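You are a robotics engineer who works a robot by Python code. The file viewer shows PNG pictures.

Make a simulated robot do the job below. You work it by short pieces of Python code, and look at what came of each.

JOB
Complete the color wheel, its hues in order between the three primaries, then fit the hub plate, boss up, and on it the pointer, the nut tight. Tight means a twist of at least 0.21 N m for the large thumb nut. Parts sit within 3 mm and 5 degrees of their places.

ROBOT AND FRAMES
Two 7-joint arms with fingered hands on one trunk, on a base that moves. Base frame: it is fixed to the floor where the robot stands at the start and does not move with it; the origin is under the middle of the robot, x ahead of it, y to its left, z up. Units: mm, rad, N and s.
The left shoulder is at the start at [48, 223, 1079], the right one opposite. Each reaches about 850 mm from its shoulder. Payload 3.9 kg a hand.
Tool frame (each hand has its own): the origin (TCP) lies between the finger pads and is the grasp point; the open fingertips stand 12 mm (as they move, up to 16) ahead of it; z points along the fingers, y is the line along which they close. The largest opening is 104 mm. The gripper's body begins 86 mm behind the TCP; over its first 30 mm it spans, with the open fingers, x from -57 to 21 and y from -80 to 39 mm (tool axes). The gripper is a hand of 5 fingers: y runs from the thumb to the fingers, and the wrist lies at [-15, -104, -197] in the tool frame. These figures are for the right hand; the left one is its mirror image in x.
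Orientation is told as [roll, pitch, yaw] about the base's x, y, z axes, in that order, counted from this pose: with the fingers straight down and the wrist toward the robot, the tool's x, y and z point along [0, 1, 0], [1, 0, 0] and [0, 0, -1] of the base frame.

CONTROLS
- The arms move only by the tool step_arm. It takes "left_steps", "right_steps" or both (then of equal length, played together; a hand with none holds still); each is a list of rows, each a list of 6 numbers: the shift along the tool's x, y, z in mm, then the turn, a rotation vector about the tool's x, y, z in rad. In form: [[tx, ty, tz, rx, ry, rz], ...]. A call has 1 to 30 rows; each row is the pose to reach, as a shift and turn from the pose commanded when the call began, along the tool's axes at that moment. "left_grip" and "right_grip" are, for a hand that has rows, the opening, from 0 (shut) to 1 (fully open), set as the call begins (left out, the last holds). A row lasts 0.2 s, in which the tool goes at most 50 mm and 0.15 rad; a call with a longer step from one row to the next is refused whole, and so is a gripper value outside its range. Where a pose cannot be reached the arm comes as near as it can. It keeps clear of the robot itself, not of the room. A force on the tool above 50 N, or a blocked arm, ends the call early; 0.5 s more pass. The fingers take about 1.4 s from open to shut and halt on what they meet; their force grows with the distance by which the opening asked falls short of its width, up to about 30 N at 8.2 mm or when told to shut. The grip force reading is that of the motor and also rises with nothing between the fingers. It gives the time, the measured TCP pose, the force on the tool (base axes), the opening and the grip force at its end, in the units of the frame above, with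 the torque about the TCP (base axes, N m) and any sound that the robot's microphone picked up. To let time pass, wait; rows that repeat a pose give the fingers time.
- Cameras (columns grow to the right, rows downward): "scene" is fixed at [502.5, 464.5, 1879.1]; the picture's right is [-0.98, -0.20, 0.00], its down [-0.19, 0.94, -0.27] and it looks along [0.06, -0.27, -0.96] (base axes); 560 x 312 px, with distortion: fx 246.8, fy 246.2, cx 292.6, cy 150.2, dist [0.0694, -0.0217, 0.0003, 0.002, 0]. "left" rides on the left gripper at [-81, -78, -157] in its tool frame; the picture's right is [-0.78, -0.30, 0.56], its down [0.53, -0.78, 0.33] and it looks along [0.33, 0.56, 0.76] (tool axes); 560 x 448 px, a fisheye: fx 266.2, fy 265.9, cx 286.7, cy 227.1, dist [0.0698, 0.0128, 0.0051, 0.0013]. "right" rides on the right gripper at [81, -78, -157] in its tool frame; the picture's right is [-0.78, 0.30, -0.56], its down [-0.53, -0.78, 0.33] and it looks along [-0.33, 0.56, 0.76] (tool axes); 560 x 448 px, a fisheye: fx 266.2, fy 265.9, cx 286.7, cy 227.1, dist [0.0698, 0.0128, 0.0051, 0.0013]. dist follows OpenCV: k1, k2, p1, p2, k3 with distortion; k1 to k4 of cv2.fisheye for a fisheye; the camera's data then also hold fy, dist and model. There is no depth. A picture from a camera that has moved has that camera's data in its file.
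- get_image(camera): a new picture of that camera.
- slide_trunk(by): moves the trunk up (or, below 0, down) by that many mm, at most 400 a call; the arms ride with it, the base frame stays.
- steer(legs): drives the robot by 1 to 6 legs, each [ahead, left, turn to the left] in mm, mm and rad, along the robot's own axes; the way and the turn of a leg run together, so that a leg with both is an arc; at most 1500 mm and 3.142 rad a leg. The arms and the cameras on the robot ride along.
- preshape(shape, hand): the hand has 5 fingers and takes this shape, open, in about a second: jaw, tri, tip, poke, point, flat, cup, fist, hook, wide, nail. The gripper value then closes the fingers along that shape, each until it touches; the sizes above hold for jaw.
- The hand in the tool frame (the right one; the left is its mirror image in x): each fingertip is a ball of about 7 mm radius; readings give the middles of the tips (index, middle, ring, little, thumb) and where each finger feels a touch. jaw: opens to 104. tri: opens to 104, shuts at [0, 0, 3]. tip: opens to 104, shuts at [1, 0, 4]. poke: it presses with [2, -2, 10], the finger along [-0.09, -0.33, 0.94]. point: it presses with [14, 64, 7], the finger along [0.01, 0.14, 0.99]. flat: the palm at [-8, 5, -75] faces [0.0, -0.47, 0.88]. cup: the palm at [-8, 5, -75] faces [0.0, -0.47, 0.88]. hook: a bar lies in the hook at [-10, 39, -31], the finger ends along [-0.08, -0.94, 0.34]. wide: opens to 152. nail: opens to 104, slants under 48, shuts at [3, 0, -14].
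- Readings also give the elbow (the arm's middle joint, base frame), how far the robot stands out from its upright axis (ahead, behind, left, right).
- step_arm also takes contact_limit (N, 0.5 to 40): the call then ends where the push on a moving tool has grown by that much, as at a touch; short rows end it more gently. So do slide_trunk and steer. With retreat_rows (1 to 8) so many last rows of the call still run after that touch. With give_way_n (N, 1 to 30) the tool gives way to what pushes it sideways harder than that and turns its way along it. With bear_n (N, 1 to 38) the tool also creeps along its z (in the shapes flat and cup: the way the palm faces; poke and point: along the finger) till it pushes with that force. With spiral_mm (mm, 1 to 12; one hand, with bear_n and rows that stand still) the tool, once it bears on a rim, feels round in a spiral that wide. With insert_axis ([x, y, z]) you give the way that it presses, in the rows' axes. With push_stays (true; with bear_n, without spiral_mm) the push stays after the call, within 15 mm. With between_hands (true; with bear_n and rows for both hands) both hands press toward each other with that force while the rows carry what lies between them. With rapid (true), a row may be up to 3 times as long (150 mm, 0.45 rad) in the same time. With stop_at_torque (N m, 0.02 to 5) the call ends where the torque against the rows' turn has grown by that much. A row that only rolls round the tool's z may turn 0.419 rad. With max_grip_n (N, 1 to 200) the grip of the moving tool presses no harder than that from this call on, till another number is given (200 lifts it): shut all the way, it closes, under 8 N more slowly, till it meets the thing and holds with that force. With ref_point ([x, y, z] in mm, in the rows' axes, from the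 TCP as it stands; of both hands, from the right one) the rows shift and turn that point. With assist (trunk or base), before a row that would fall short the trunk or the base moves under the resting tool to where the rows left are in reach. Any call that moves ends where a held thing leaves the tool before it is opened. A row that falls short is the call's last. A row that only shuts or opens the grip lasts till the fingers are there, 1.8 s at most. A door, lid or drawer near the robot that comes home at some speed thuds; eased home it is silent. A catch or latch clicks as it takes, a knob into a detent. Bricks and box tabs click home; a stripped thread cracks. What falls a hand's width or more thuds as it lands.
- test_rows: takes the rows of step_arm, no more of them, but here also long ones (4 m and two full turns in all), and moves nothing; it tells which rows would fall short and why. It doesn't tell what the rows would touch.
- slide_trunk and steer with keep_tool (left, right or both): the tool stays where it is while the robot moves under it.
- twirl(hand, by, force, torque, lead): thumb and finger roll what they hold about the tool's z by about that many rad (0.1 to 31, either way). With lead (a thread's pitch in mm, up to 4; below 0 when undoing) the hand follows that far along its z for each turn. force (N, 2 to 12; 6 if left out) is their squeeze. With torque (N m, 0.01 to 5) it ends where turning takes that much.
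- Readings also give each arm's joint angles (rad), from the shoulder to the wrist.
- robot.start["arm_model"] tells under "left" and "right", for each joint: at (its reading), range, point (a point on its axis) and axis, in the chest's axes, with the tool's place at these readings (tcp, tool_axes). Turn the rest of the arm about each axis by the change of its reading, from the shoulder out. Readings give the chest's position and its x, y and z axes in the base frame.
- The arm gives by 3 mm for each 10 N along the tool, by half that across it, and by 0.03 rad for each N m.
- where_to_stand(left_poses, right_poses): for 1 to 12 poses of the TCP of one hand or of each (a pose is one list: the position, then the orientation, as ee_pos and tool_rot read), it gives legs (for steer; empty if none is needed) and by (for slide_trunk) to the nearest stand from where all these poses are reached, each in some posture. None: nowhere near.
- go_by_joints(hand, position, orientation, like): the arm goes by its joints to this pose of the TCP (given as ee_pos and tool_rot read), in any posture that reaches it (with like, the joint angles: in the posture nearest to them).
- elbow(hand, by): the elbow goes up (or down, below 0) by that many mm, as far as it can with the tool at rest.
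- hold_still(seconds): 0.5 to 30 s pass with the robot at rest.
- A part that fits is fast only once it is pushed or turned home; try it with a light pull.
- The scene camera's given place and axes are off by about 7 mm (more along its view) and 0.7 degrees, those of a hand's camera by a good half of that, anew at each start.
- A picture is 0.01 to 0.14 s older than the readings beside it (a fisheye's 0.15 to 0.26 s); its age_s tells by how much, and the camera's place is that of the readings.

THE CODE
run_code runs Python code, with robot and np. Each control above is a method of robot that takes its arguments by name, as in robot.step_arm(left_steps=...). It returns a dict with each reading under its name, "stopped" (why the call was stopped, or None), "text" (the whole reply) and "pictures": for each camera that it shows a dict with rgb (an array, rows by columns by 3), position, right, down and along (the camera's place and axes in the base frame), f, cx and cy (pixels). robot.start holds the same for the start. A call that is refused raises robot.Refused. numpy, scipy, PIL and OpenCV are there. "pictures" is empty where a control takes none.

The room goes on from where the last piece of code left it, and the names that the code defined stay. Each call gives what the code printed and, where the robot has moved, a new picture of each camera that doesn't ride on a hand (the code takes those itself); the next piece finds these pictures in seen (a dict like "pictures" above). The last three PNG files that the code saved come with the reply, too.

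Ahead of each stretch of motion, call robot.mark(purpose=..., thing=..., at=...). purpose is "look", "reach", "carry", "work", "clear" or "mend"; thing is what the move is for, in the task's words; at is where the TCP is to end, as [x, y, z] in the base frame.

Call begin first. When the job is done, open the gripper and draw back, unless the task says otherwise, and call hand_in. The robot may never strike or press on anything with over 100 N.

Request:
begin()

```text
The code runs in /workdir/runs/start0.
time_s: 0.0
left_ee_pos: [540.7, 310.1, 1063.3]
left_tool_rot: [-0.001, 0.002, -0.001]
left_force: [-0.1, -0.4, -0.6]
left_moment: [0.03, 0.03, 0.01]
left_finger_gap: 103.6
left_finger_force: 0.0
left_shape: jaw
left_fingertips: [[-6.1, 57.8, 2.3], [10.7, 58.6, 3.9], [28.2, 59.6, 0.0], [42.7, 57.0, -19.1], [-0.1, -59.3, 1.7]]
left_joint angles: [1.41, 0.763, -0.469, 1.73, 0.962, -1.943, 0.483]
left_elbow: [284.6, 441.3, 1027.7]
right_ee_pos: [425.9, -94.3, 1080.4]
right_tool_rot: [0.0, 0.002, 0.0]
right_force: [0.3, -0.9, -0.1]
right_moment: [-0.02, 0.02, 0.0]
right_finger_gap: 103.6
right_finger_force: 0.1
right_shape: jaw
right_fingertips: [[5.6, 58.0, 3.3], [-10.4, 58.6, 3.5], [-27.1, 59.2, -0.3], [-42.8, 57.7, -18.9], [0.3, -58.5, 2.2]]
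right_joint angles: [2.417, 0.649, -1.662, 2.07, 1.595, -1.501, 1.417]
right_elbow: [254.2, -404.6, 1257.3]
trunk travel left (down, up): [-200.0, 191.0]
robot x, y, heading: [0.0, -0.5, -0.001]
stands out: [617.0, 414.0, 523.0, 469.0]
chest position: [10.8, 0.2, 1084.4]
chest axes: [[0.9911, -0.0001, -0.1329], [0.0, 1.0, -0.0007], [0.1329, 0.0007, 0.9911]]
at 0 s; pictures: scene
```

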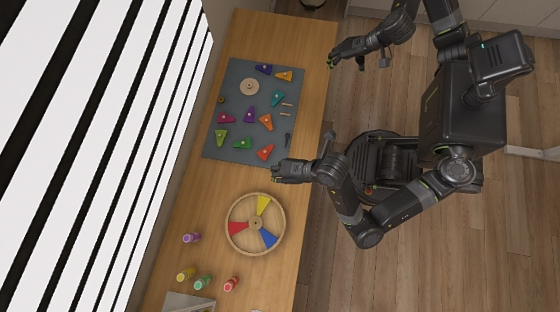

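```python
import cv2, json
from PIL import Image
print(robot.start.keys())
print(robot.start['arm_model'])
def sv(p,name,scale=2,crop=None):
    im=p['rgb']
    if crop: im=im[crop[1]:crop[3],crop[0]:crop[2]]
    im=cv2.resize(np.ascontiguousarray(im),None,fx=scale,fy=scale,interpolation=cv2.INTER_CUBIC)
    Image.fromarray(im).save(name)
r=robot.get_image(camera='scene'); print(r.keys()); S0=r['pictures']['scene']
print({k:v for k,v in S0.items() if k!='rgb'})
L0=robot.get_image(camera='left')['pictures']['left']
R0=robot.get_image(camera='right')['pictures']['right']
print({k:v for k,v in L0.items() if k!='rgb'})
sv(S0,'s.png',5,(150,40,340,312)); sv(L0,'l.png'); sv(R0,'r.png')
```

```text
dict_keys(['stopped', 'text', 'time_s', 'left_ee_pos', 'left_tool_rot', 'left_force', 'left_moment', 'left_finger_gap', 'left_finger_force', 'left_shape', 'left_fingertips', 'left_joint angles', 'left_elbow', 'right_ee_pos', 'right_tool_rot', 'right_force', 'right_moment', 'right_finger_gap', 'right_finger_force', 'right_shape', 'right_fingertips', 'right_joint angles', 'right_elbow', 'trunk travel left (down, up)', 'robot x, y, heading', 'stands out', 'chest position', 'chest axes', 'pictures', 'arm_model'])
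{'left': {'at': [1.4097, 0.76271, -0.46967, 1.72945, 0.9622, -1.9422, 0.48276], 'range': [[-1.15192, 2.96706], [-0.40143, 2.56563], [-2.56563, 2.56563], [0.03491, 2.51327], [-2.86234, 2.86234], [-2.00713, 2.00713], [-3.00197, 3.00197]], 'point': [[38.1, 152.8, 0.6], [38.1, 222.3, 0.6], [108.2, 290.2, -10.6], [280.9, 442.2, -20.2], [328.6, 412.9, 61.2], [396.8, 323.9, 233.6], [435.5, 323.9, 194.5]], 'axis': [[0.0001, -1.0, -0.0007], [0.1587, -0.0007, 0.9873], [-0.7137, -0.6911, 0.1143], [0.5365, -0.6442, -0.5452], [-0.332, 0.4328, -0.8381], [-0.3299, -0.8857, -0.3267], [-0.703, -0.0005, 0.7112]], 'slides': [False, False, False, False, False, False, False], 'tcp': [526.7, 309.0, 52.0], 'tool_axes': [[-0.0003, 1.0, 0.0004], [0.9911, 0.0003, 0.1334], [0.1334, 0.0005, -0.9911]]}, 'right': {'at': [2.41641, 0.64909, -1.6612, 2.06996, 1.59453, -1.50151, 1.41791], 'range': [[-1.15192, 2.96706], [-0.40143, 2.56563], [-2.56563, 2.56563], [0.03491, 2.51327], [-2.86234, 2.86234], [-2.00713, 2.00713], [-3.00197, 3.00197]], 'point': [[38.1, -154.3, 0.3], [38.1, -223.8, 0.3], [90.0, -283.2, 58.9], [220.2, -406.0, 203.6], [249.1, -313.7, 223.5], [281.3, -110.9, 235.5], [320.0, -110.9, 196.4]], 'axis': [[0.0001, -1.0, -0.0007], [0.7495, 0.0005, -0.662], [0.5274, -0.6048, 0.5967], [-0.7104, 0.0714, 0.7002], [0.1567, 0.9859, 0.0585], [0.7028, -0.1529, 0.6948], [0.7031, 0.0006, -0.7111]], 'slides': [False, False, False, False, False, False, False], 'tcp': [411.2, -95.8, 54.0], 'tool_axes': [[0.0, 1.0, 0.0009], [0.991, -0.0001, 0.1336], [0.1336, 0.0009, -0.991]]}}
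dict_keys(['stopped', 'text', 'taken', 'pictures'])
{'position': array([ 502.5,  464.5, 1879.1]), 'right': array([-0.9797, -0.2005,  0.    ]), 'down': array([-0.1928,  0.942 , -0.2746]), 'along': array([ 0.0551, -0.2691, -0.9615]), 'f': 246.8, 'cx': 292.6, 'cy': 150.2, 'fy': 246.2, 'dist': array([ 0.0694, -0.0217,  0.0003,  0.002 ,  0.    ]), 'model': 'radial', 'age_s': 0.053}
{'position': array([ 462. ,  227.7, 1219.4]), 'right': array([-0.2971, -0.7763, -0.5559]), 'down': array([-0.7772,  0.5349, -0.3316]), 'along': array([ 0.5548,  0.3335, -0.7622]), 'f': 266.2, 'cx': 286.7, 'cy': 227.1, 'fy': 265.9, 'dist': array([0.0698, 0.0128, 0.0051, 0.0013]), 'model': 'fisheye', 'age_s': 0.222}
at 0 s; pictures: s.png, l.png, r.png
```

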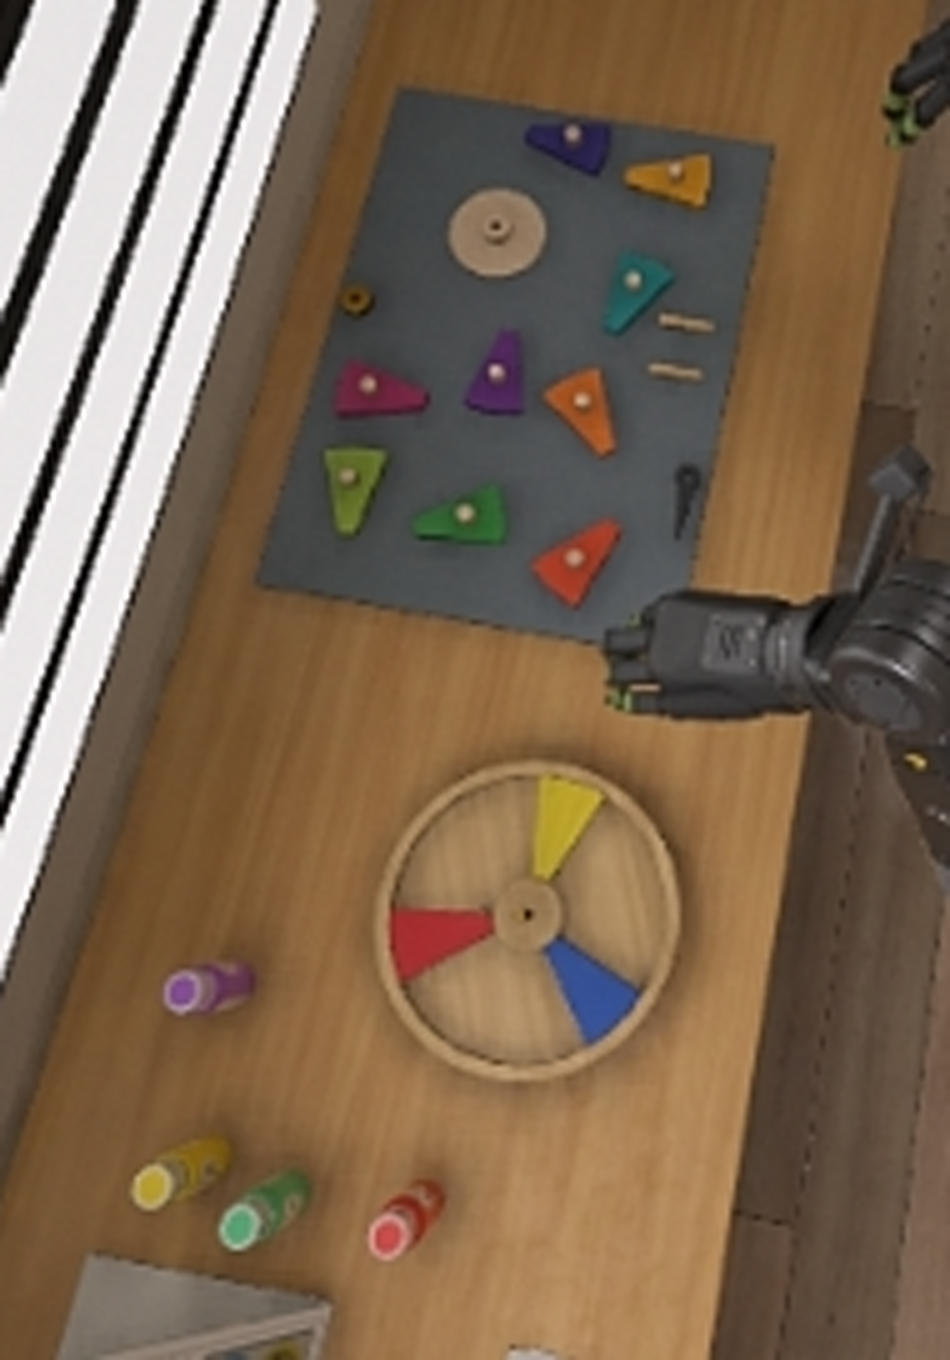

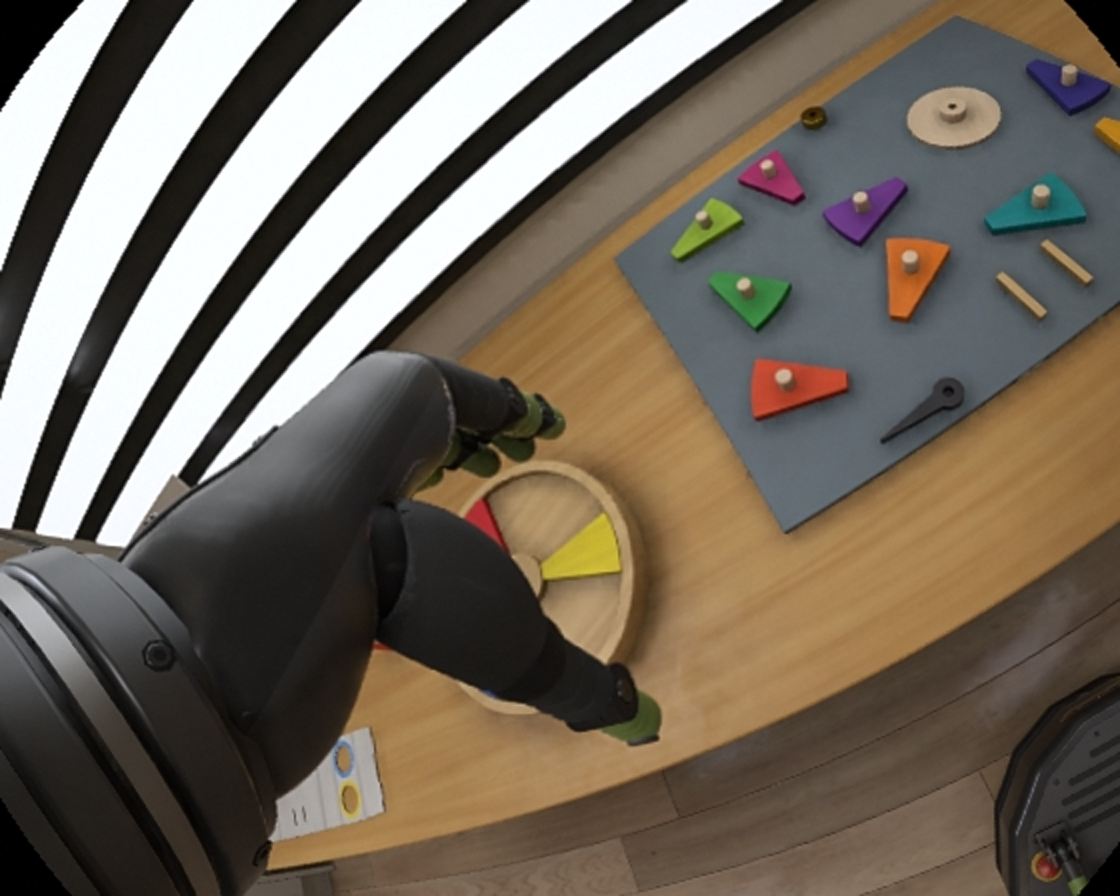

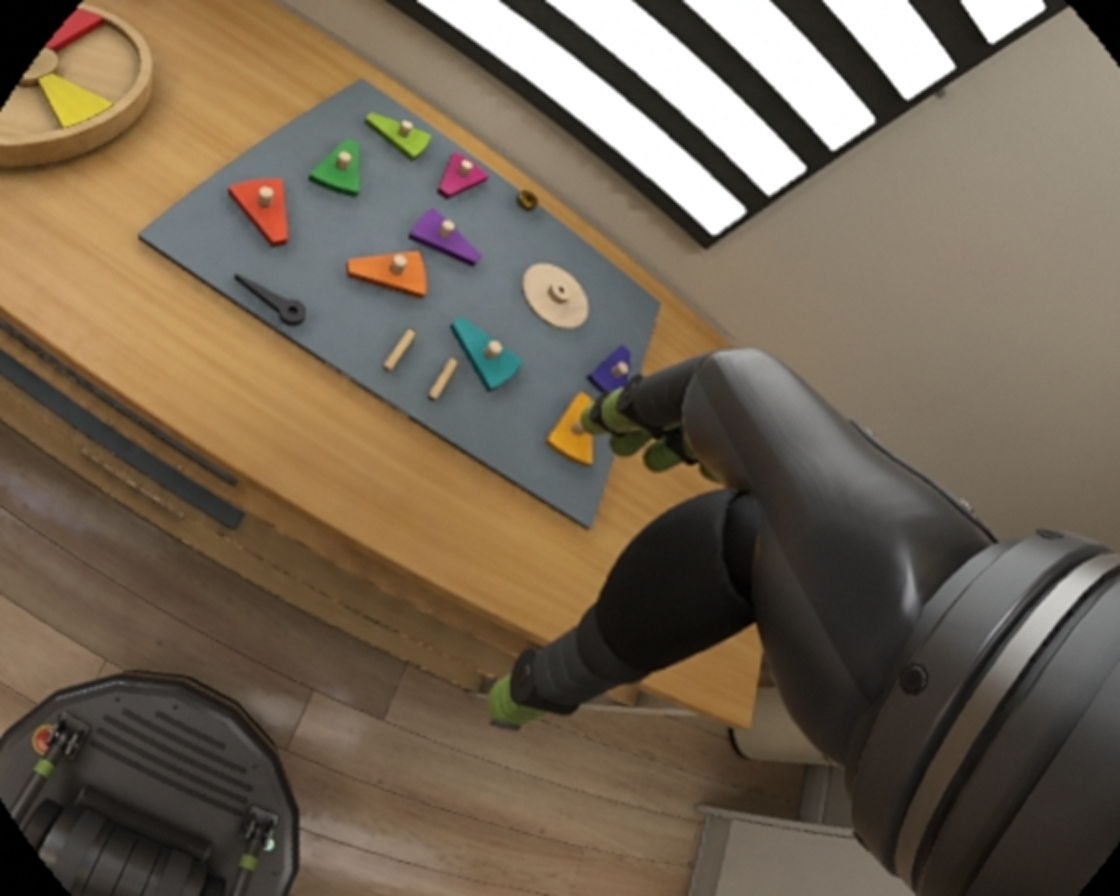

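```python
from scipy.spatial.transform import Rotation as Rot
from scipy.optimize import least_squares
def Kmat(p): return np.array([[p['f'],0,p['cx']],[0,p['fy'],p['cy']],[0,0,1.]])
def Rc(p):
    M=np.array([p['right'],p['down'],p['along']],float).T
    u,s,vt=np.linalg.svd(M); return u@vt
def rays(p,uv):
    uv=np.array(uv,float).reshape(-1,1,2)
    if p['model']=='fisheye':
        x=(uv[:,0,0]-p['cx'])/p['f']; y=(uv[:,0,1]-p['cy'])/p['fy']
        td=np.hypot(x,y); k=p['dist']; t=td.copy()
        for _ in range(20):
            f=t*(1+k[0]*t**2+k[1]*t**4+k[2]*t**6+k[3]*t**8)-td
            t-=f/(1+3*k[0]*t**2+5*k[1]*t**4+7*k[2]*t**6+9*k[3]*t**8)
        s=np.sin(t)/np.maximum(td,1e-9)
        d=np.stack([x*s,y*s,np.cos(t)],1)
    else:
        n=cv2.undistortPointsIter(uv,Kmat(p),np.array(p['dist']),None,None,(cv2.TERM_CRITERIA_COUNT|cv2.TERM_CRITERIA_EPS,50,1e-9))[:,0]
        d=np.c_[n,np.ones(len(n))]; d/=np.linalg.norm(d,axis=1)[:,None]
    return d@Rc(p).T
def proj(p,X):
    X=np.array(X,float).reshape(-1,3); c=(X-p['position'])@Rc(p)
    if p['model']=='fisheye':
        r=np.hypot(c[:,0],c[:,1]); t=np.arctan2(r,c[:,2]); k=p['dist']
        td=t*(1+k[0]*t**2+k[1]*t**4+k[2]*t**6+k[3]*t**8); s=td/np.maximum(r,1e-9)
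        return np.stack([p['f']*c[:,0]*s+p['cx'],p['fy']*c[:,1]*s+p['cy']],1)
    x=c[:,0]/c[:,2];y=c[:,1]/c[:,2];r2=x*x+y*y;k1,k2,p1,p2,k3=p['dist']
    q=1+k1*r2+k2*r2**2+k3*r2**3
    return np.stack([p['f']*(x*q+2*p1*x*y+p2*(r2+2*x*x))+p['cx'],p['fy']*(y*q+p1*(r2+2*y*y)+2*p2*x*y)+p['cy']],1)
def onz(p,uv,z):
    d=rays(p,uv); t=(z-p['position'][2])/d[:,2]; return p['position']+d*t[:,None]
def tri(obs):
    A=np.zeros((3,3));b=np.zeros(3)
    for p,uv in obs:
        d=rays(p,uv)[0];M=np.eye(3)-np.outer(d,d);A+=M;b+=M@p['position']
    X=np.linalg.solve(A,b); return X,[np.round(proj(p,X)[0]-uv,1).tolist() for p,uv in obs]
def ortho(p,x0,x1,y0,y1,z,res=0.5):
    # image up=+x, left=+y
    xs=np.arange(x1,x0,-res); ys=np.arange(y1,y0,-res)
    Y,X=np.meshgrid(ys,xs); uv=proj(p,np.stack([X.ravel(),Y.ravel(),np.full(X.size,z)],1)).reshape(X.shape+(2,)).astype(np.float32)
    return cv2.remap(np.ascontiguousarray(p['rgb']),uv[...,0],uv[...,1],cv2.INTER_CUBIC)
s=lambda u,v:np.array([150+(u+.5)/5-.5,40+(v+.5)/5-.5]); h=lambda u,v:np.array([(u+.5)/2-.5,(v+.5)/2-.5])
for n,a,b,c in [('matc1',s(257,582),h(615,258),h(361,79)),('matc2',s(400,87),h(957,15),h(661,302)),('matc3',None,h(786,533),h(139,237)),('matc4',s(775,146),None,h(590,527)),
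  ('ro',s(575,557),h(784,375),h(266,191)),('or',s(582,400),h(910,257),h(399,261)),('hub',s(496,226),h(953,106),h(561,290)),('nut',s(356,298),h(814,114),h(528,198)),('ptr',s(687,476),h(949,391),h(292,311))]:
    o=[(p,u) for p,u in zip((S0,L0,R0),(a,b,c)) if u is not None]
    X,e=tri(o);print(n,X.round(1),e)
sv(L0,'l.png',6,(110,340,220,448)); sv(S0,'s.png',3)
sv(L0,'l2.png',5,(360,20,560,240))
```

```text
matc1 [959.4 269.4 810.9] [[-0.3, -1.0], [-0.6, 0.9], [-0.8, 0.1]]
matc2 [ 964.2 -242.2  817.1] [[0.4, -0.1], [-1.3, -0.0], [0.2, 0.4]]
matc3 [586.  262.8 808.7] [[-0.1, -1.4], [-1.1, 0.6]]
matc4 [ 587.8 -241.4  827.9] [[0.0, 0.6], [1.4, 0.1]]
ro [683.9 199.4 841.4] [[-0.5, -0.7], [-0.1, 0.6], [-1.6, 0.3]]
or [709.4  55.9 841.1] [[-0.1, -0.2], [-0.0, 0.2], [-0.2, -0.0]]
hub [ 830.  -103.2  832.6] [[0.2, 0.1], [-0.6, 0.1], [0.4, 0.1]]
nut [940.5  -7.2 828.5] [[0.3, -0.3], [-1.0, 0.5], [0.2, 0.2]]
ptr [603.5 102.6 825.5] [[-0.2, -0.3], [0.1, 0.2], [-0.8, 0.2]]
at 0 s; pictures: l.png, s.png, l2.png
```

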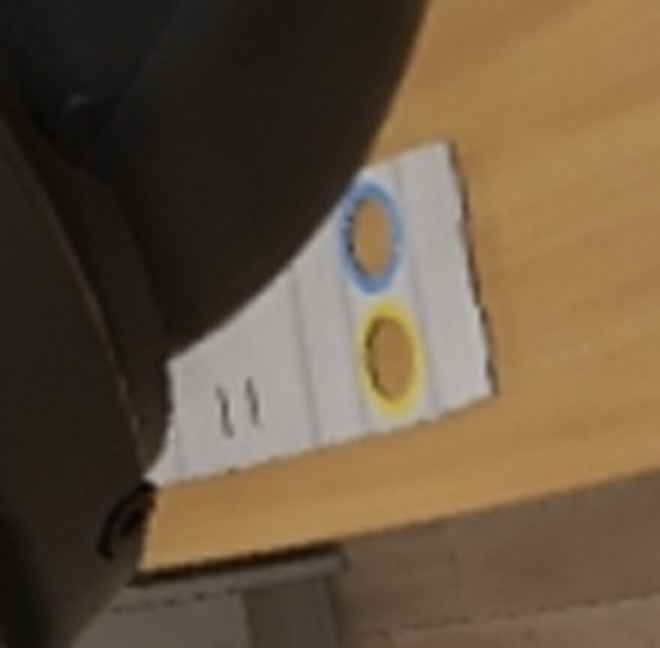

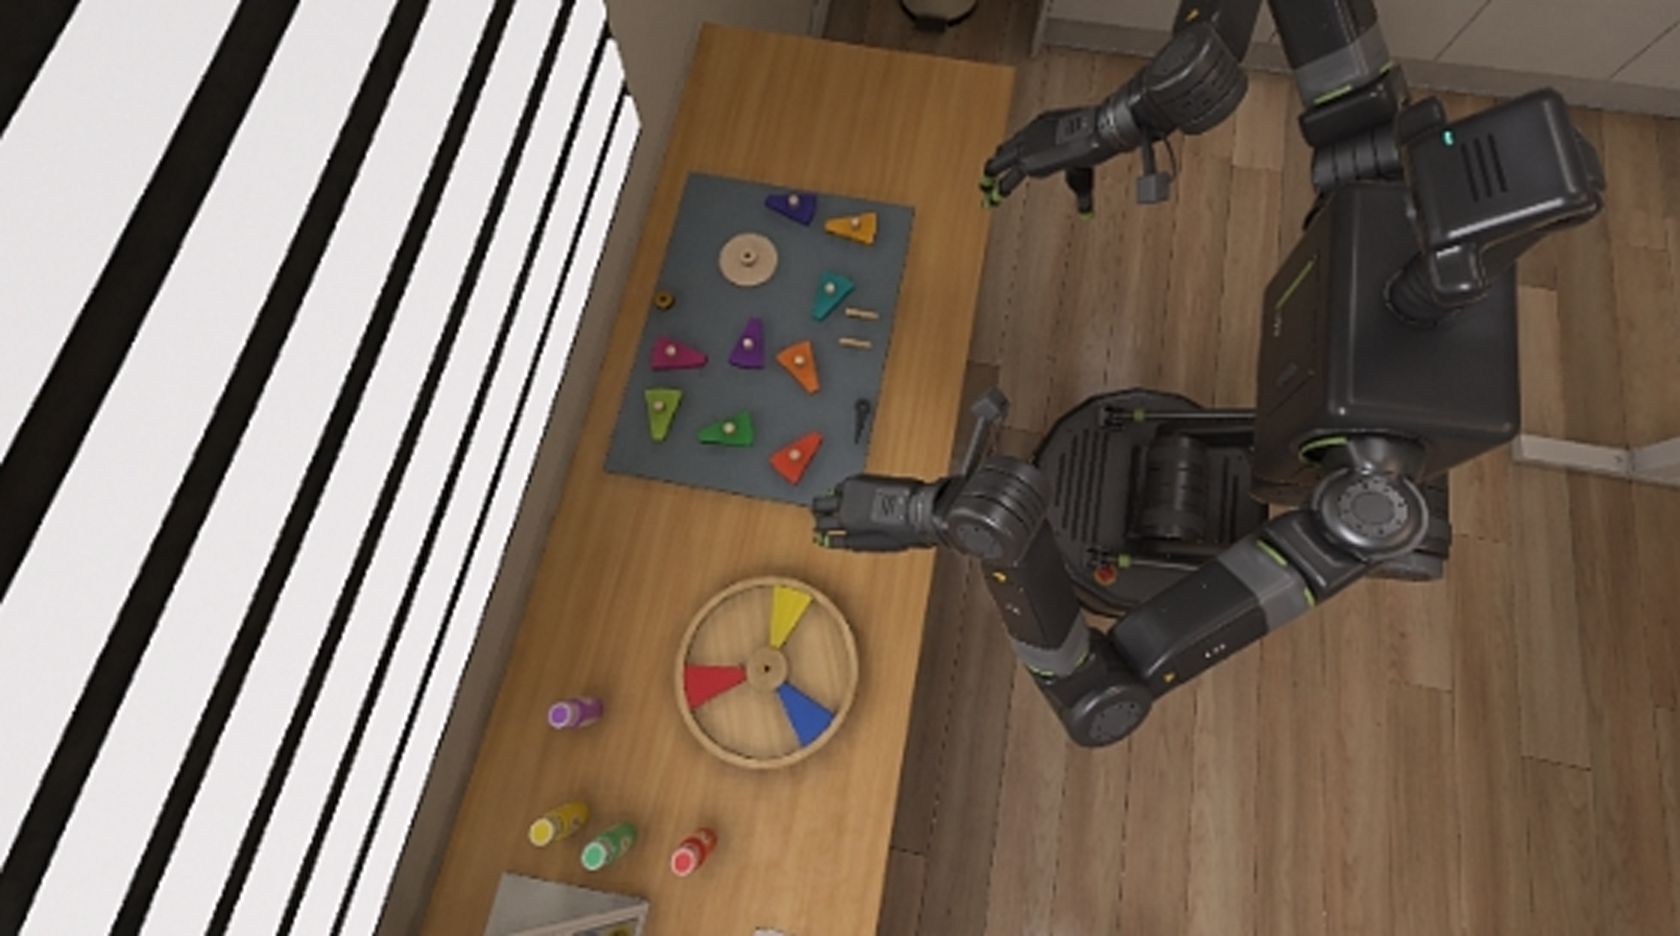

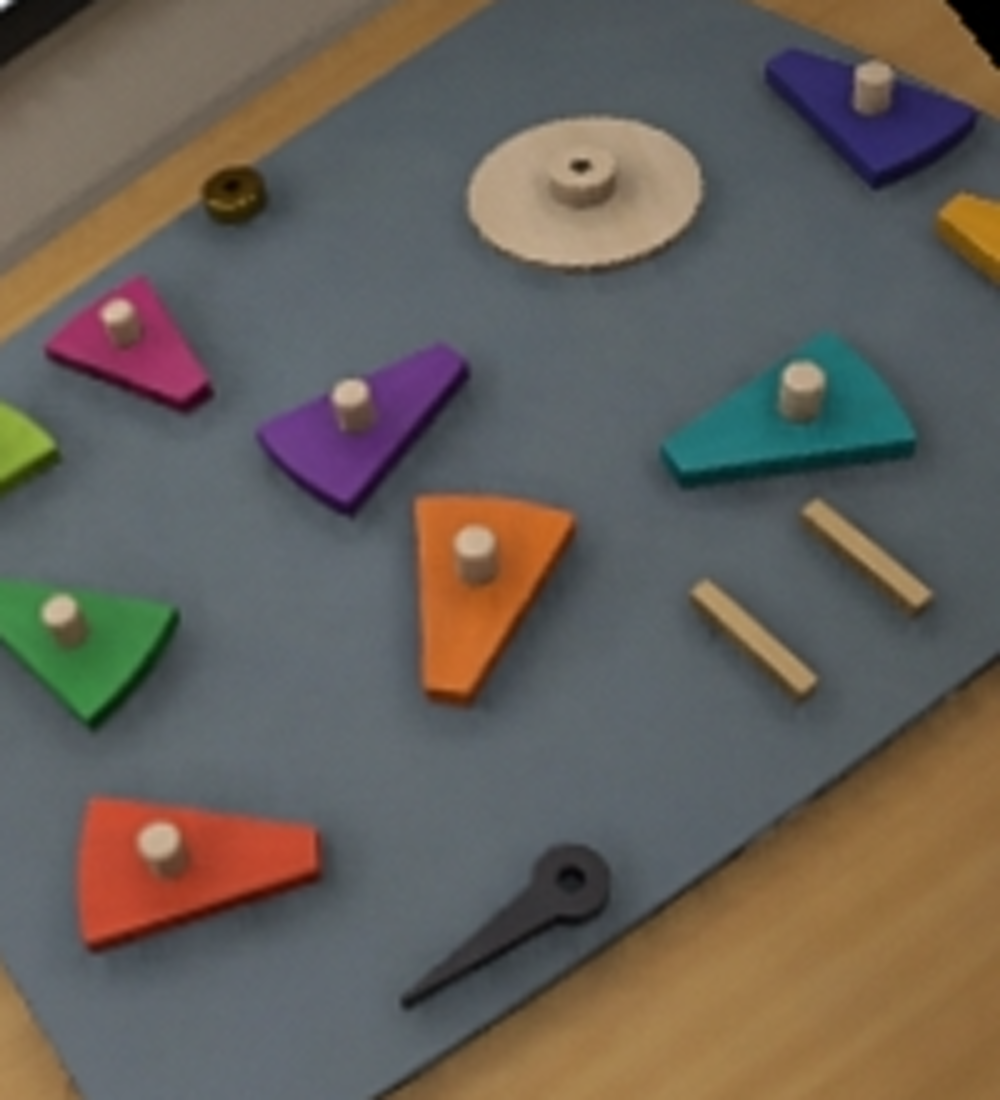

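```python
sv(L0,'l.png',6,(210,215,340,370)); sv(R0,'r.png',8,(0,0,100,95)); sv(S0,'s.png',12,(218,185,292,262))
```

```text
at 0 s; pictures: l.png, r.png, s.png
```

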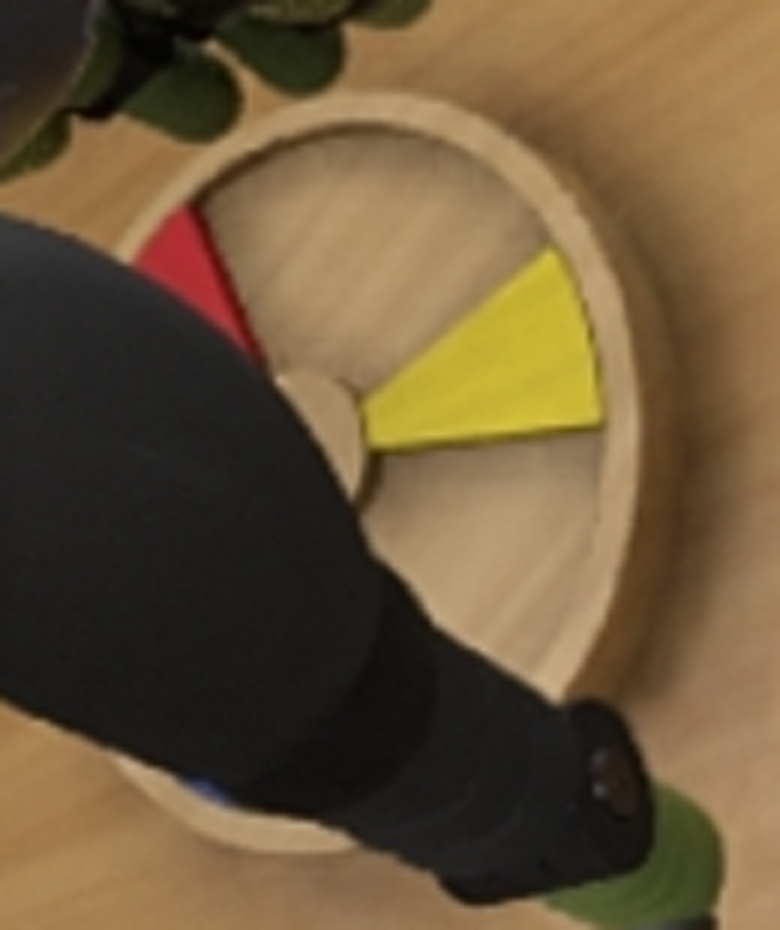

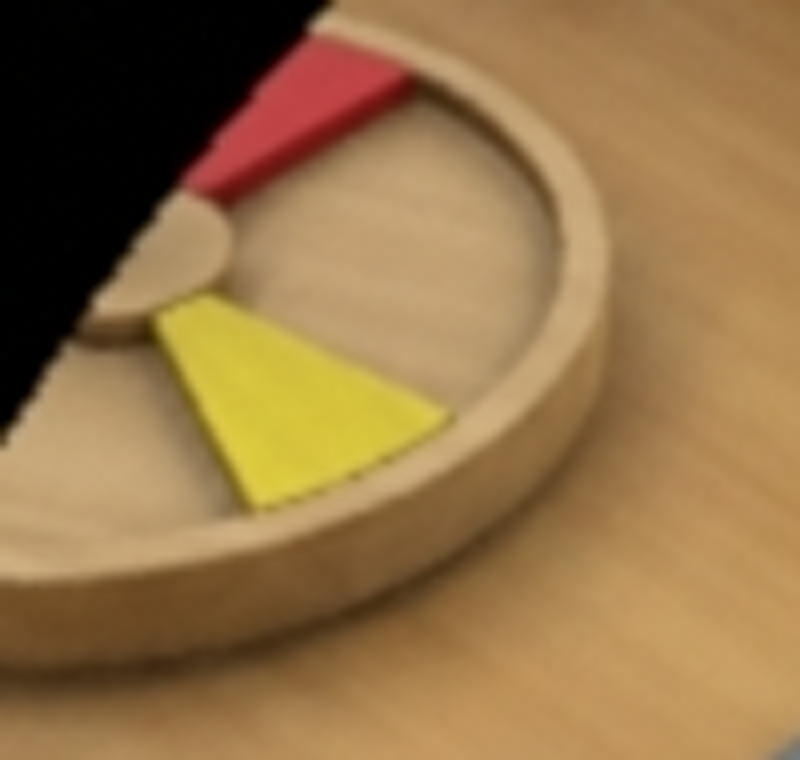

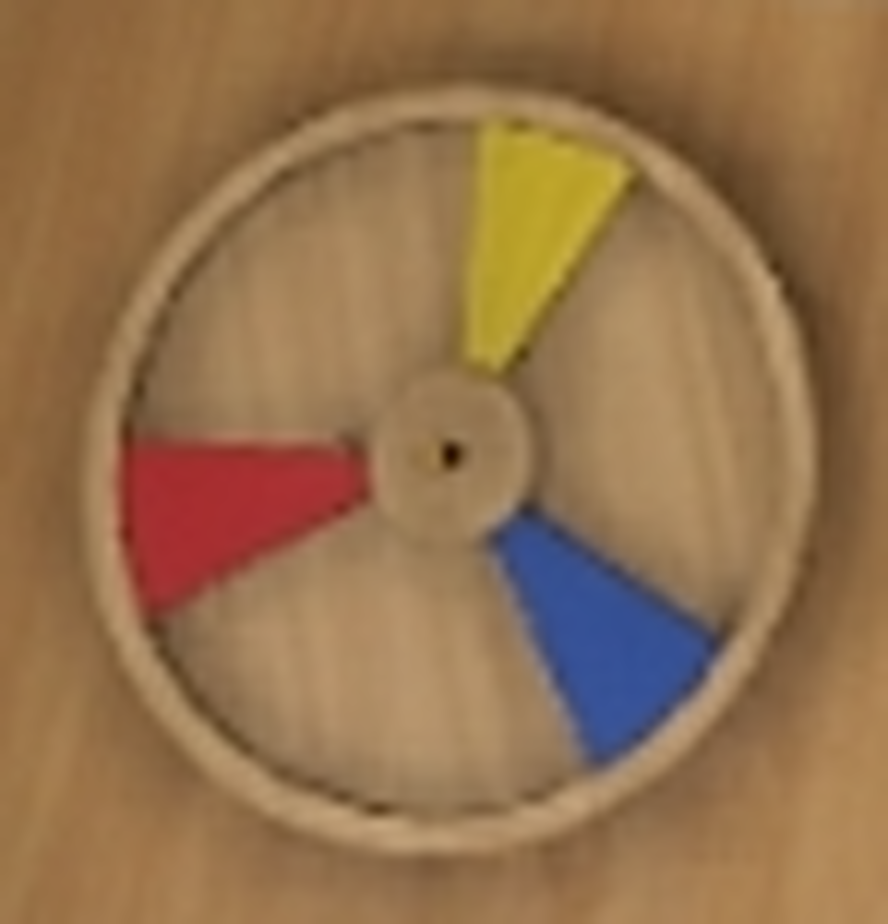

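```python
ims=[ortho(p,560,990,-270,290,824,0.6) for p in (S0,L0,R0)]
for i,n in zip(ims,'abc'): Image.fromarray(i).save(n+'.png')
print(onz(S0,[[1035/3,465/3],[1100/3,400/3]],200), onz(S0,[[1015/3,68/3],[878/3,930/3]],812))
```

```text
[[ 231.99887596  -44.63611223  200.        ]
 [ 104.53919241 -235.10720289  200.        ]] [[ 470.68016738 -554.03201247  812.        ]
 [ 439.99812299  772.3759203   812.        ]]
at 0 s; pictures: a.png, b.png, c.png
```

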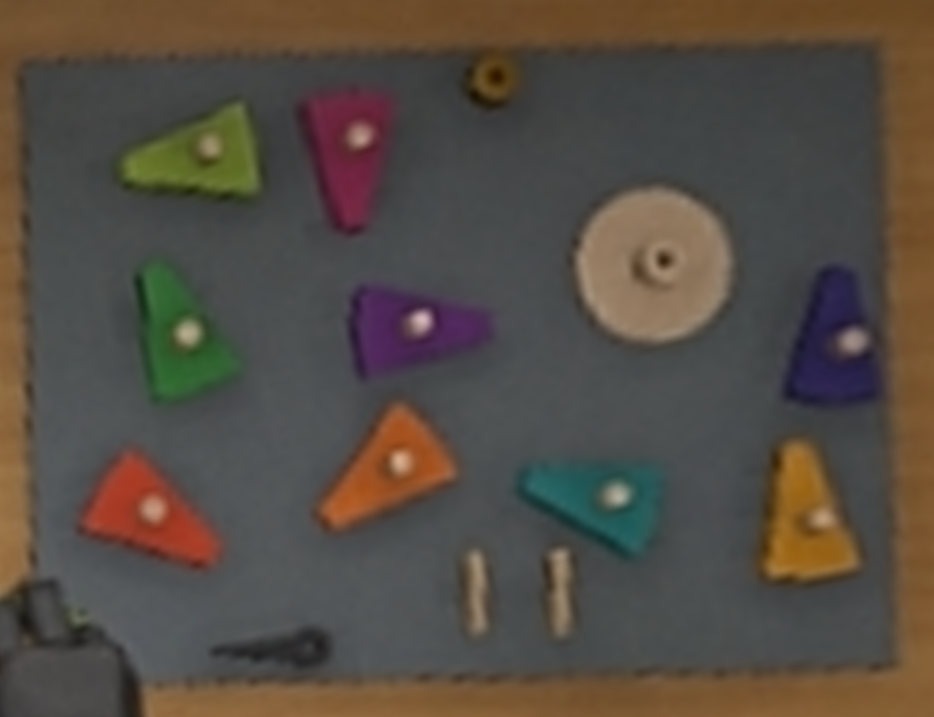

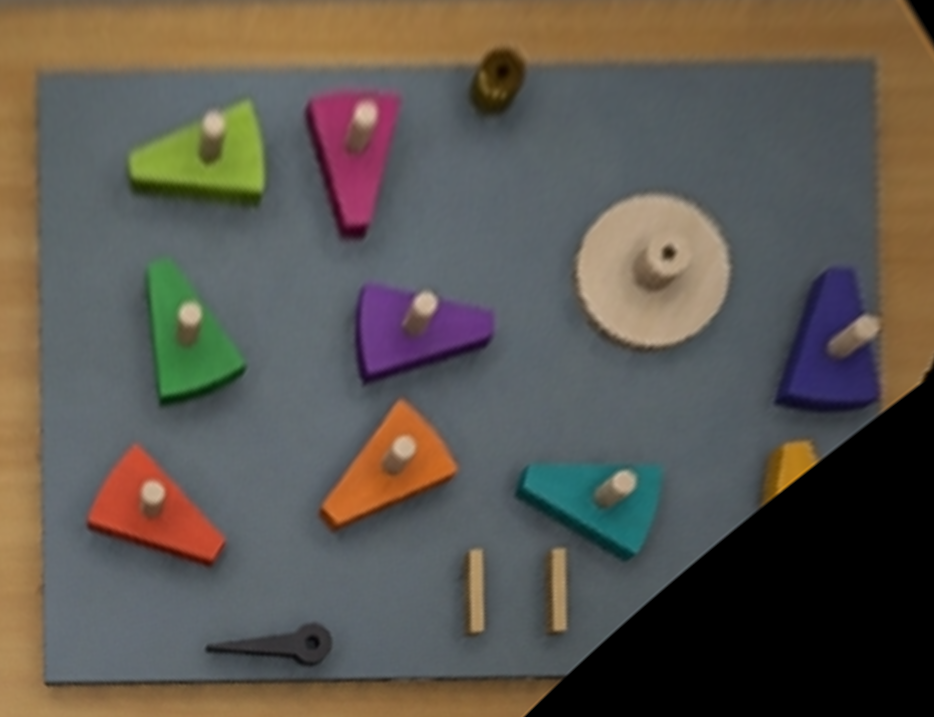

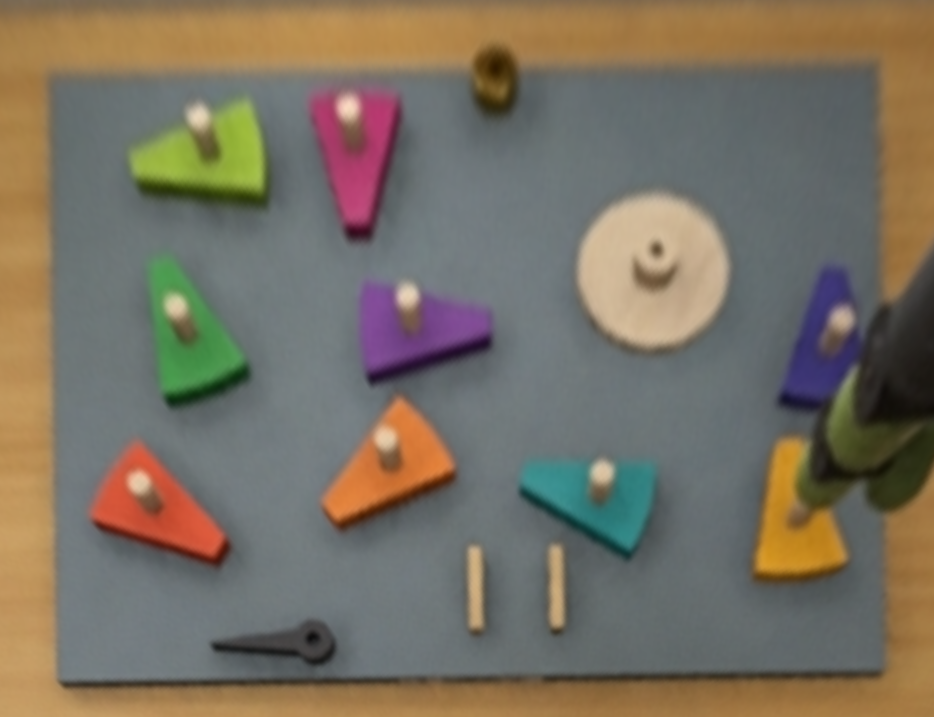

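```python
W=dict(RO=((683,199),58,-7),O=((710,52),-51,-37),YO=((680,-194),-175,-67),YG=((897,165),-82,-127),G=((788,178),-159,-157),BG=((694,-74),-103,173),BV=((780,-212),177,113),V=((796,42),92,83),RV=((905,76),0,53))
print(onz(S0,[[218+452/12,185+456/12]],835))
P=[[683,199,840,0,0,0.8],[680,-194,840,0,0,-0.9],[897,165,840,0,0,0.4],[780,-212,840,0,0,0.1],[905,76,840,0,0,-0.3],[938,-5,828,0,0,-0.3],[828,-102,830,0,0,-0.3],[660,480,850,0,0,0.4],[600,490,850,0,0,-0.8],[640,550,850,0,0,-0.8],[690,410,850,0,0,1.0]]
r=robot.where_to_stand(left_poses=P); print(r['text'])
for p in P:
    print(p, robot.where_to_stand(left_poses=[p])['text'])
```

```text
[[647.05289948 501.9675857  835.        ]]
legs: [[150.0, 0.0, 0.0], [0.0, 0.0, -0.524]]
by: -100.0
[683, 199, 840, 0, 0, 0.8] legs: [[75.0, 0.0, 0.0]]
by: 0.0
[680, -194, 840, 0, 0, -0.9] legs: [[150.0, -75.0, 0.0]]
by: 0.0
[897, 165, 840, 0, 0, 0.4] legs: [[150.0, 0.0, 0.0], [0.0, 0.0, -0.262]]
by: -100.0
[780, -212, 840, 0, 0, 0.1] legs: [[150.0, -150.0, 0.0], [0.0, 0.0, -0.262]]
by: 0.0
[905, 76, 840, 0, 0, -0.3] legs: [[150.0, 0.0, 0.0], [0.0, 0.0, -0.262]]
by: -200.0
[938, -5, 828, 0, 0, -0.3] legs: [[150.0, -75.0, 0.0], [0.0, 0.0, -0.524]]
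by: -100.0
[828, -102, 830, 0, 0, -0.3] legs: [[150.0, 0.0, 0.0], [0.0, 0.0, -0.262]]
by: -100.0
[660, 480, 850, 0, 0, 0.4] legs: [[75.0, 0.0, 0.0]]
by: 0.0
[600, 490, 850, 0, 0, -0.8] legs: [[75.0, 75.0, 0.0]]
by: 0.0
[640, 550, 850, 0, 0, -0.8] legs: [[150.0, 75.0, 0.0]]
by: 0.0
[690, 410, 850, 0, 0, 1.0] legs: [[75.0, 75.0, 0.0]]
by: 0.0
at 0 s; pictures: scene
```

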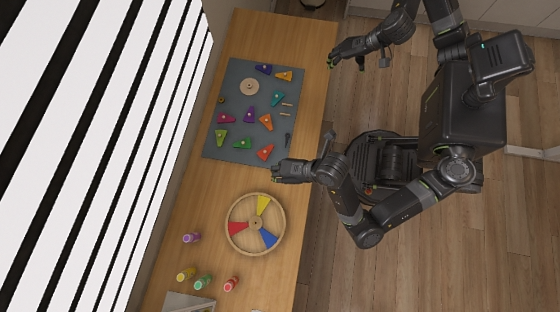

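```python
print(tri([(S0,np.array([1105/3,573/3])),(L0,h(1047,864)),(R0,h(42,740))]))
print(tri([(S0,np.array([1140/3,414/3])),(R0,h(252,858))]))
for z in (150,250,320):
    print(z,onz(R0,[h(0,735),h(50,697),h(120,675),h(190,678),h(250,712),h(290,780),h(298,860)],z)[:,:2].round().tolist())
    print(z,onz(S0,np.array([[1040,455],[1075,410],[1140,388],[1060,570],[1130,612],[1448,540],[1440,578]])/3,z)[:,:2].round().tolist())
print(onz(R0,[h(0,305),h(400,565),h(750,725)],812).round())
print(onz(R0,[h(110,540),h(400,700)],0).round(), onz(L0,[h(1120,535),h(660,775),h(340,868)],812).round())
sv(R0,'r.png',3,(0,130,420,448))
```

```text
(array([ 79.55494129, 185.33320136, 278.09855143]), [[-2.1, -0.5], [-0.4, 2.0], [-0.7, 2.9]])
(array([  62.26695632, -163.4532044 ,  330.3496466 ]), [[-2.4, -0.2], [-1.7, 4.7]])
150 [[25.0, 280.0], [122.0, 237.0], [214.0, 152.0], [269.0, 42.0], [264.0, -80.0], [181.0, -198.0], [49.0, -270.0]]
150 [[216.0, -87.0], [149.0, -218.0], [1.0, -306.0], [133.0, 178.0], [-33.0, 239.0], [-707.0, -72.0], [-690.0, 20.0]]
250 [[55.0, 253.0], [143.0, 214.0], [226.0, 136.0], [276.0, 37.0], [272.0, -74.0], [197.0, -181.0], [76.0, -246.0]]
250 [[232.0, -55.0], [169.0, -179.0], [30.0, -262.0], [154.0, 194.0], [-2.0, 252.0], [-637.0, -41.0], [-621.0, 45.0]]
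320 [[76.0, 234.0], [157.0, 198.0], [235.0, 126.0], [281.0, 34.0], [277.0, -70.0], [208.0, -169.0], [96.0, -230.0]]
320 [[244.0, -33.0], [184.0, -151.0], [51.0, -231.0], [169.0, 206.0], [20.0, 261.0], [-588.0, -19.0], [-572.0, 63.0]]
[[ 464.  299.  812.]
 [ 468.  -92.  812.]
 [ 478. -541.  812.]]
[[ 413.  335.    0.]
 [ 412. -374.    0.]] [[455.  63. 812.]
 [455. 435. 812.]
 [441. 900. 812.]]
at 0 s; pictures: r.png
```

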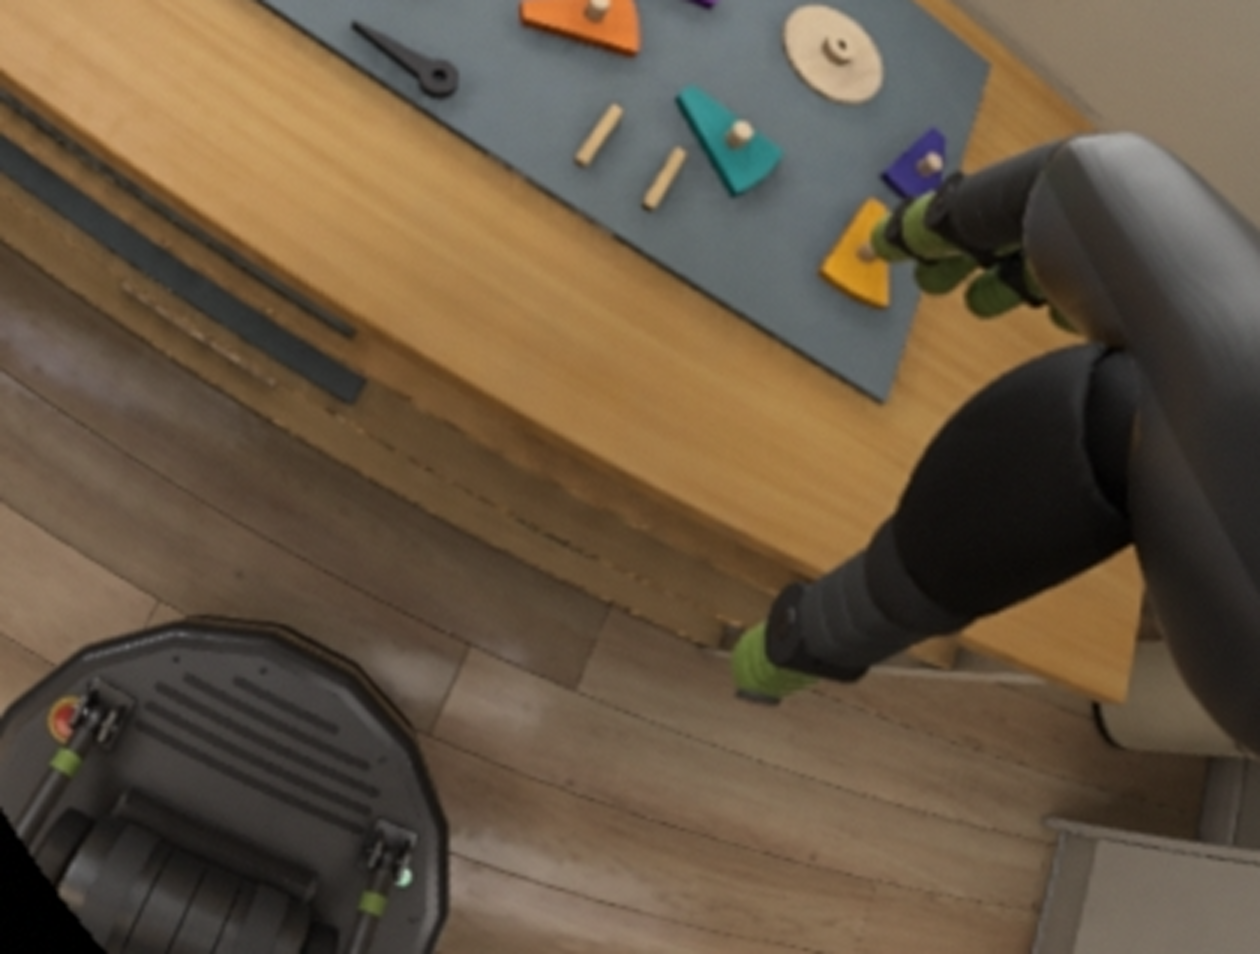

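```python
R0m=np.array([[0,1,0],[1,0,0],[0,0,-1.]]).T
def Rt(rpy): return Rot.from_euler('xyz',rpy).as_matrix()@R0m
AM=robot.start['arm_model']['left']
def fk(q,am=AM):
    R=np.eye(3);t=np.zeros(3);el=None
    for i in range(7):
        a=np.array(am['axis'][i]);a=a/np.linalg.norm(a);p=np.array(am['point'][i])
        if i==3: el=R@p+t
        Ri=Rot.from_rotvec(a*(q[i]-am['at'][i])).as_matrix()
        t=R@(p-Ri@p)+t;R=R@Ri
    return R@np.array(am['tcp'])+t,R@np.array(am['tool_axes']).T,el
lo,hi=np.array(AM['range']).T
def ik(P,R,cp,cR,q0=None):
    q0=np.array(AM['at']) if q0 is None else q0
    Pc=cR.T@(np.array(P)-cp);Rc_=cR.T@R
    def f(q):
        p,r,_=fk(q);return np.r_[p-Pc,200*Rot.from_matrix(r@Rc_.T).as_rotvec(),0.3*(q-q0)]
    s_=least_squares(f,np.clip(q0,lo+.11,hi-.11),bounds=(lo+.1,hi-.1),max_nfev=40)
    return s_.x,np.linalg.norm(s_.fun[:6])
def chest(x,y,hd,dz=0,dx=0,dp=0):
    Rz=Rot.from_euler('z',hd).as_matrix()
    return np.array([x,y,0])+Rz@np.array([10.8+dx,0,1084.4+dz]),Rz@Rot.from_euler('y',0.133+dp).as_matrix()
import time
C=np.array([648,500.])
t0=time.time()
def yawrange(P,ch):
    out=''
    for y in range(-120,121,15):
        q,e=ik(P,Rt([0,0,np.radians(y)]),*ch); out+=('#' if e<1 else '.') if y else ('O' if e<1 else 'o')
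    return out
for cfg in [(145,0,-0.52,-100),(145,0,-0.35,-100),(145,40,-0.6,-100)]:
    ch=chest(*cfg);print(cfg)
    for k,(p,a,b) in W.items():
        q=C+75*np.array([np.cos(np.radians(b)),np.sin(np.radians(b))])
        print(k.ljust(3),yawrange([*p,840],ch),yawrange([*q,855],ch),(b-a+180)%360-180)
    for k,p in dict(nut=(938,-5,825),hub=(828,-102,830),ptr=(603,103,822),c=(*C,865)).items(): print(k,yawrange(p,ch))
    if time.time()-t0>60: break
print(time.time()-t0)
```

```text
(145, 0, -0.52, -100)
RO  ########O###.###. ..######O######## -65
O   ########O######.. .#######O######## 14
YO  ########O######.. ########O######## 108
YG  ..######O#######. ########O######## -45
G   ########O#######. ########O######## 2
BG  ########O######.. ########O######## -84
BV  ########O####.... .....###O######## -64
V   ########O#######. .....###O######## -9
RV  ..######O######.. ....####O######## 53
nut ....####O####....
hub ########O#####...
ptr #####...o...#....
c .#..####O########
(145, 0, -0.35, -100)
RO  ########O#######. ..######O######.. -65
O   ########O#######. .#######O######## 14
YO  ########O####.... ########O######## 108
YG  ...#####O######.. ########O######## -45
G   ########O######## ########O######## 2
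BG  ########O#######. ########O######## -84
BV  ..######O##...... ..######O######## -64
V   ########O#######. ...#####O######## -9
RV  ...#####O####.... ....####O######## 53
nut .....###O##......
hub ..######O####....
ptr ######..o.####...
c .#######O########
(145, 40, -0.6, -100)
RO  ########O#######. .#######O######## -65
O   ########O######.. ########O######## 14
YO  ########O#####... ########O######## 108
YG  ..######O#######. ########O######## -45
G   ########O#######. ########O######## 2
BG  ########O######.. ########O#.###### -84
BV  ########O###..... .#...###O######## -64
V   ########O#######. ....####O######## -9
RV  ..######O######.. ....####O######## 53
nut ...#####O####....
hub ########O#####...
ptr ####....o..##....
c ##..####O########
48.10125923156738
at 0 s; pictures: none, as the robot has not moved
```

```python
robot.mark(purpose='reach',thing='color wheel wedges',at=[764,57,1063])
r=robot.steer(legs=[[143,25,-0.42]]); print(r['text'])
r=robot.preshape(shape='tip',hand='left'); print(r['text'])
last=r
def pic(cam='left'):
    p=robot.get_image(camera=cam)['pictures'][cam]
    if cam!='scene':
        p['tcp']=np.array(last[cam+'_ee_pos'],float); p['rpy']=np.array(last[cam+'_tool_rot'],float)
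    p['cam']=cam
    return p
for p,c in ((L0,'left'),(R0,'right')):
    p['tcp']=np.array(robot.start[c+'_ee_pos']);p['rpy']=np.array(robot.start[c+'_tool_rot']);p['cam']=c
S0['cam']='scene'
L1=pic();R1=pic('right');S1=pic('scene')
sv(L1,'l.png');sv(R1,'r.png')
print(repr(L1['position']),repr(L1['right']),repr(last['left_ee_pos']),repr(last['left_tool_rot']))
```

```text
time_s: 2.1
left_ee_pos: [766.0, 61.0, 1062.5]
left_tool_rot: [-0.002, 0.004, -0.412]
left_force: [-0.4, -0.1, -0.1]
left_moment: [0.03, 0.0, 0.0]
left_finger_gap: 103.6
left_finger_force: 0.1
left_shape: jaw
left_fingertips: [[-6.1, 57.8, 2.3], [10.7, 58.6, 3.9], [28.2, 59.6, 0.0], [42.7, 57.0, -19.1], [-0.1, -59.3, 1.7]]
left_joint angles: [1.41, 0.761, -0.471, 1.726, 0.962, -1.941, 0.482]
left_elbow: [587.2, 285.6, 1024.9]
right_ee_pos: [499.4, -263.0, 1080.8]
right_tool_rot: [-0.001, 0.003, -0.412]
right_force: [-0.1, 0.0, -0.7]
right_moment: [0.0, 0.02, 0.02]
right_finger_gap: 103.6
right_finger_force: 0.1
right_shape: jaw
right_fingertips: [[5.6, 58.0, 3.3], [-10.4, 58.6, 3.5], [-27.1, 59.2, -0.3], [-42.8, 57.7, -18.9], [0.3, -58.5, 2.2]]
right_joint angles: [2.414, 0.648, -1.662, 2.068, 1.595, -1.501, 1.417]
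right_elbow: [219.0, -477.5, 1254.4]
trunk travel left (down, up): [-200.0, 191.0]
robot x, y, heading: [146.2, -7.3, -0.413]
stands out: [618.0, 414.0, 523.0, 469.0]
chest position: [155.7, -9.8, 1083.3]
chest axes: [[0.9073, -0.3986, -0.1338], [0.4022, 0.9156, -0.0007], [0.1227, -0.0532, 0.991]]
time_s: 3.0
left_ee_pos: [766.5, 61.6, 1062.5]
left_tool_rot: [-0.002, 0.002, -0.412]
left_force: [0.3, 0.1, -0.3]
left_moment: [0.0, 0.0, -0.01]
left_finger_gap: 101.5
left_finger_force: 0.1
left_shape: tip
left_fingertips: [[-0.3, 56.1, 2.6], [8.9, -2.5, -43.5], [24.6, -8.1, -50.0], [34.8, -8.9, -56.2], [-0.1, -59.3, 1.7]]
left_joint angles: [1.408, 0.761, -0.471, 1.726, 0.962, -1.941, 0.482]
left_elbow: [587.2, 285.6, 1024.9]
right_ee_pos: [498.8, -263.0, 1079.3]
right_tool_rot: [-0.001, 0.001, -0.412]
right_force: [-0.4, 0.5, 0.8]
right_moment: [-0.01, 0.0, 0.0]
right_finger_gap: 103.6
right_finger_force: 0.1
right_shape: jaw
right_fingertips: [[5.6, 58.0, 3.3], [-10.4, 58.6, 3.5], [-27.1, 59.2, -0.3], [-42.8, 57.7, -18.9], [0.3, -58.5, 2.2]]
right_joint angles: [2.416, 0.648, -1.662, 2.068, 1.593, -1.501, 1.417]
right_elbow: [219.0, -477.5, 1254.4]
trunk travel left (down, up): [-200.0, 191.0]
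robot x, y, heading: [146.2, -7.3, -0.413]
stands out: [607.0, 415.0, 523.0, 468.0]
chest position: [154.7, -9.5, 1083.8]
chest axes: [[0.9075, -0.3986, -0.1328], [0.4021, 0.9156, -0.0007], [0.1219, -0.0528, 0.9911]]
array([ 660.5,   18.3, 1219.2]) array([-0.583 , -0.5926, -0.5558]) [766.5, 61.6, 1062.5] [-0.002, 0.002, -0.412]
at 3 s; pictures: scene, l.png, r.png
```

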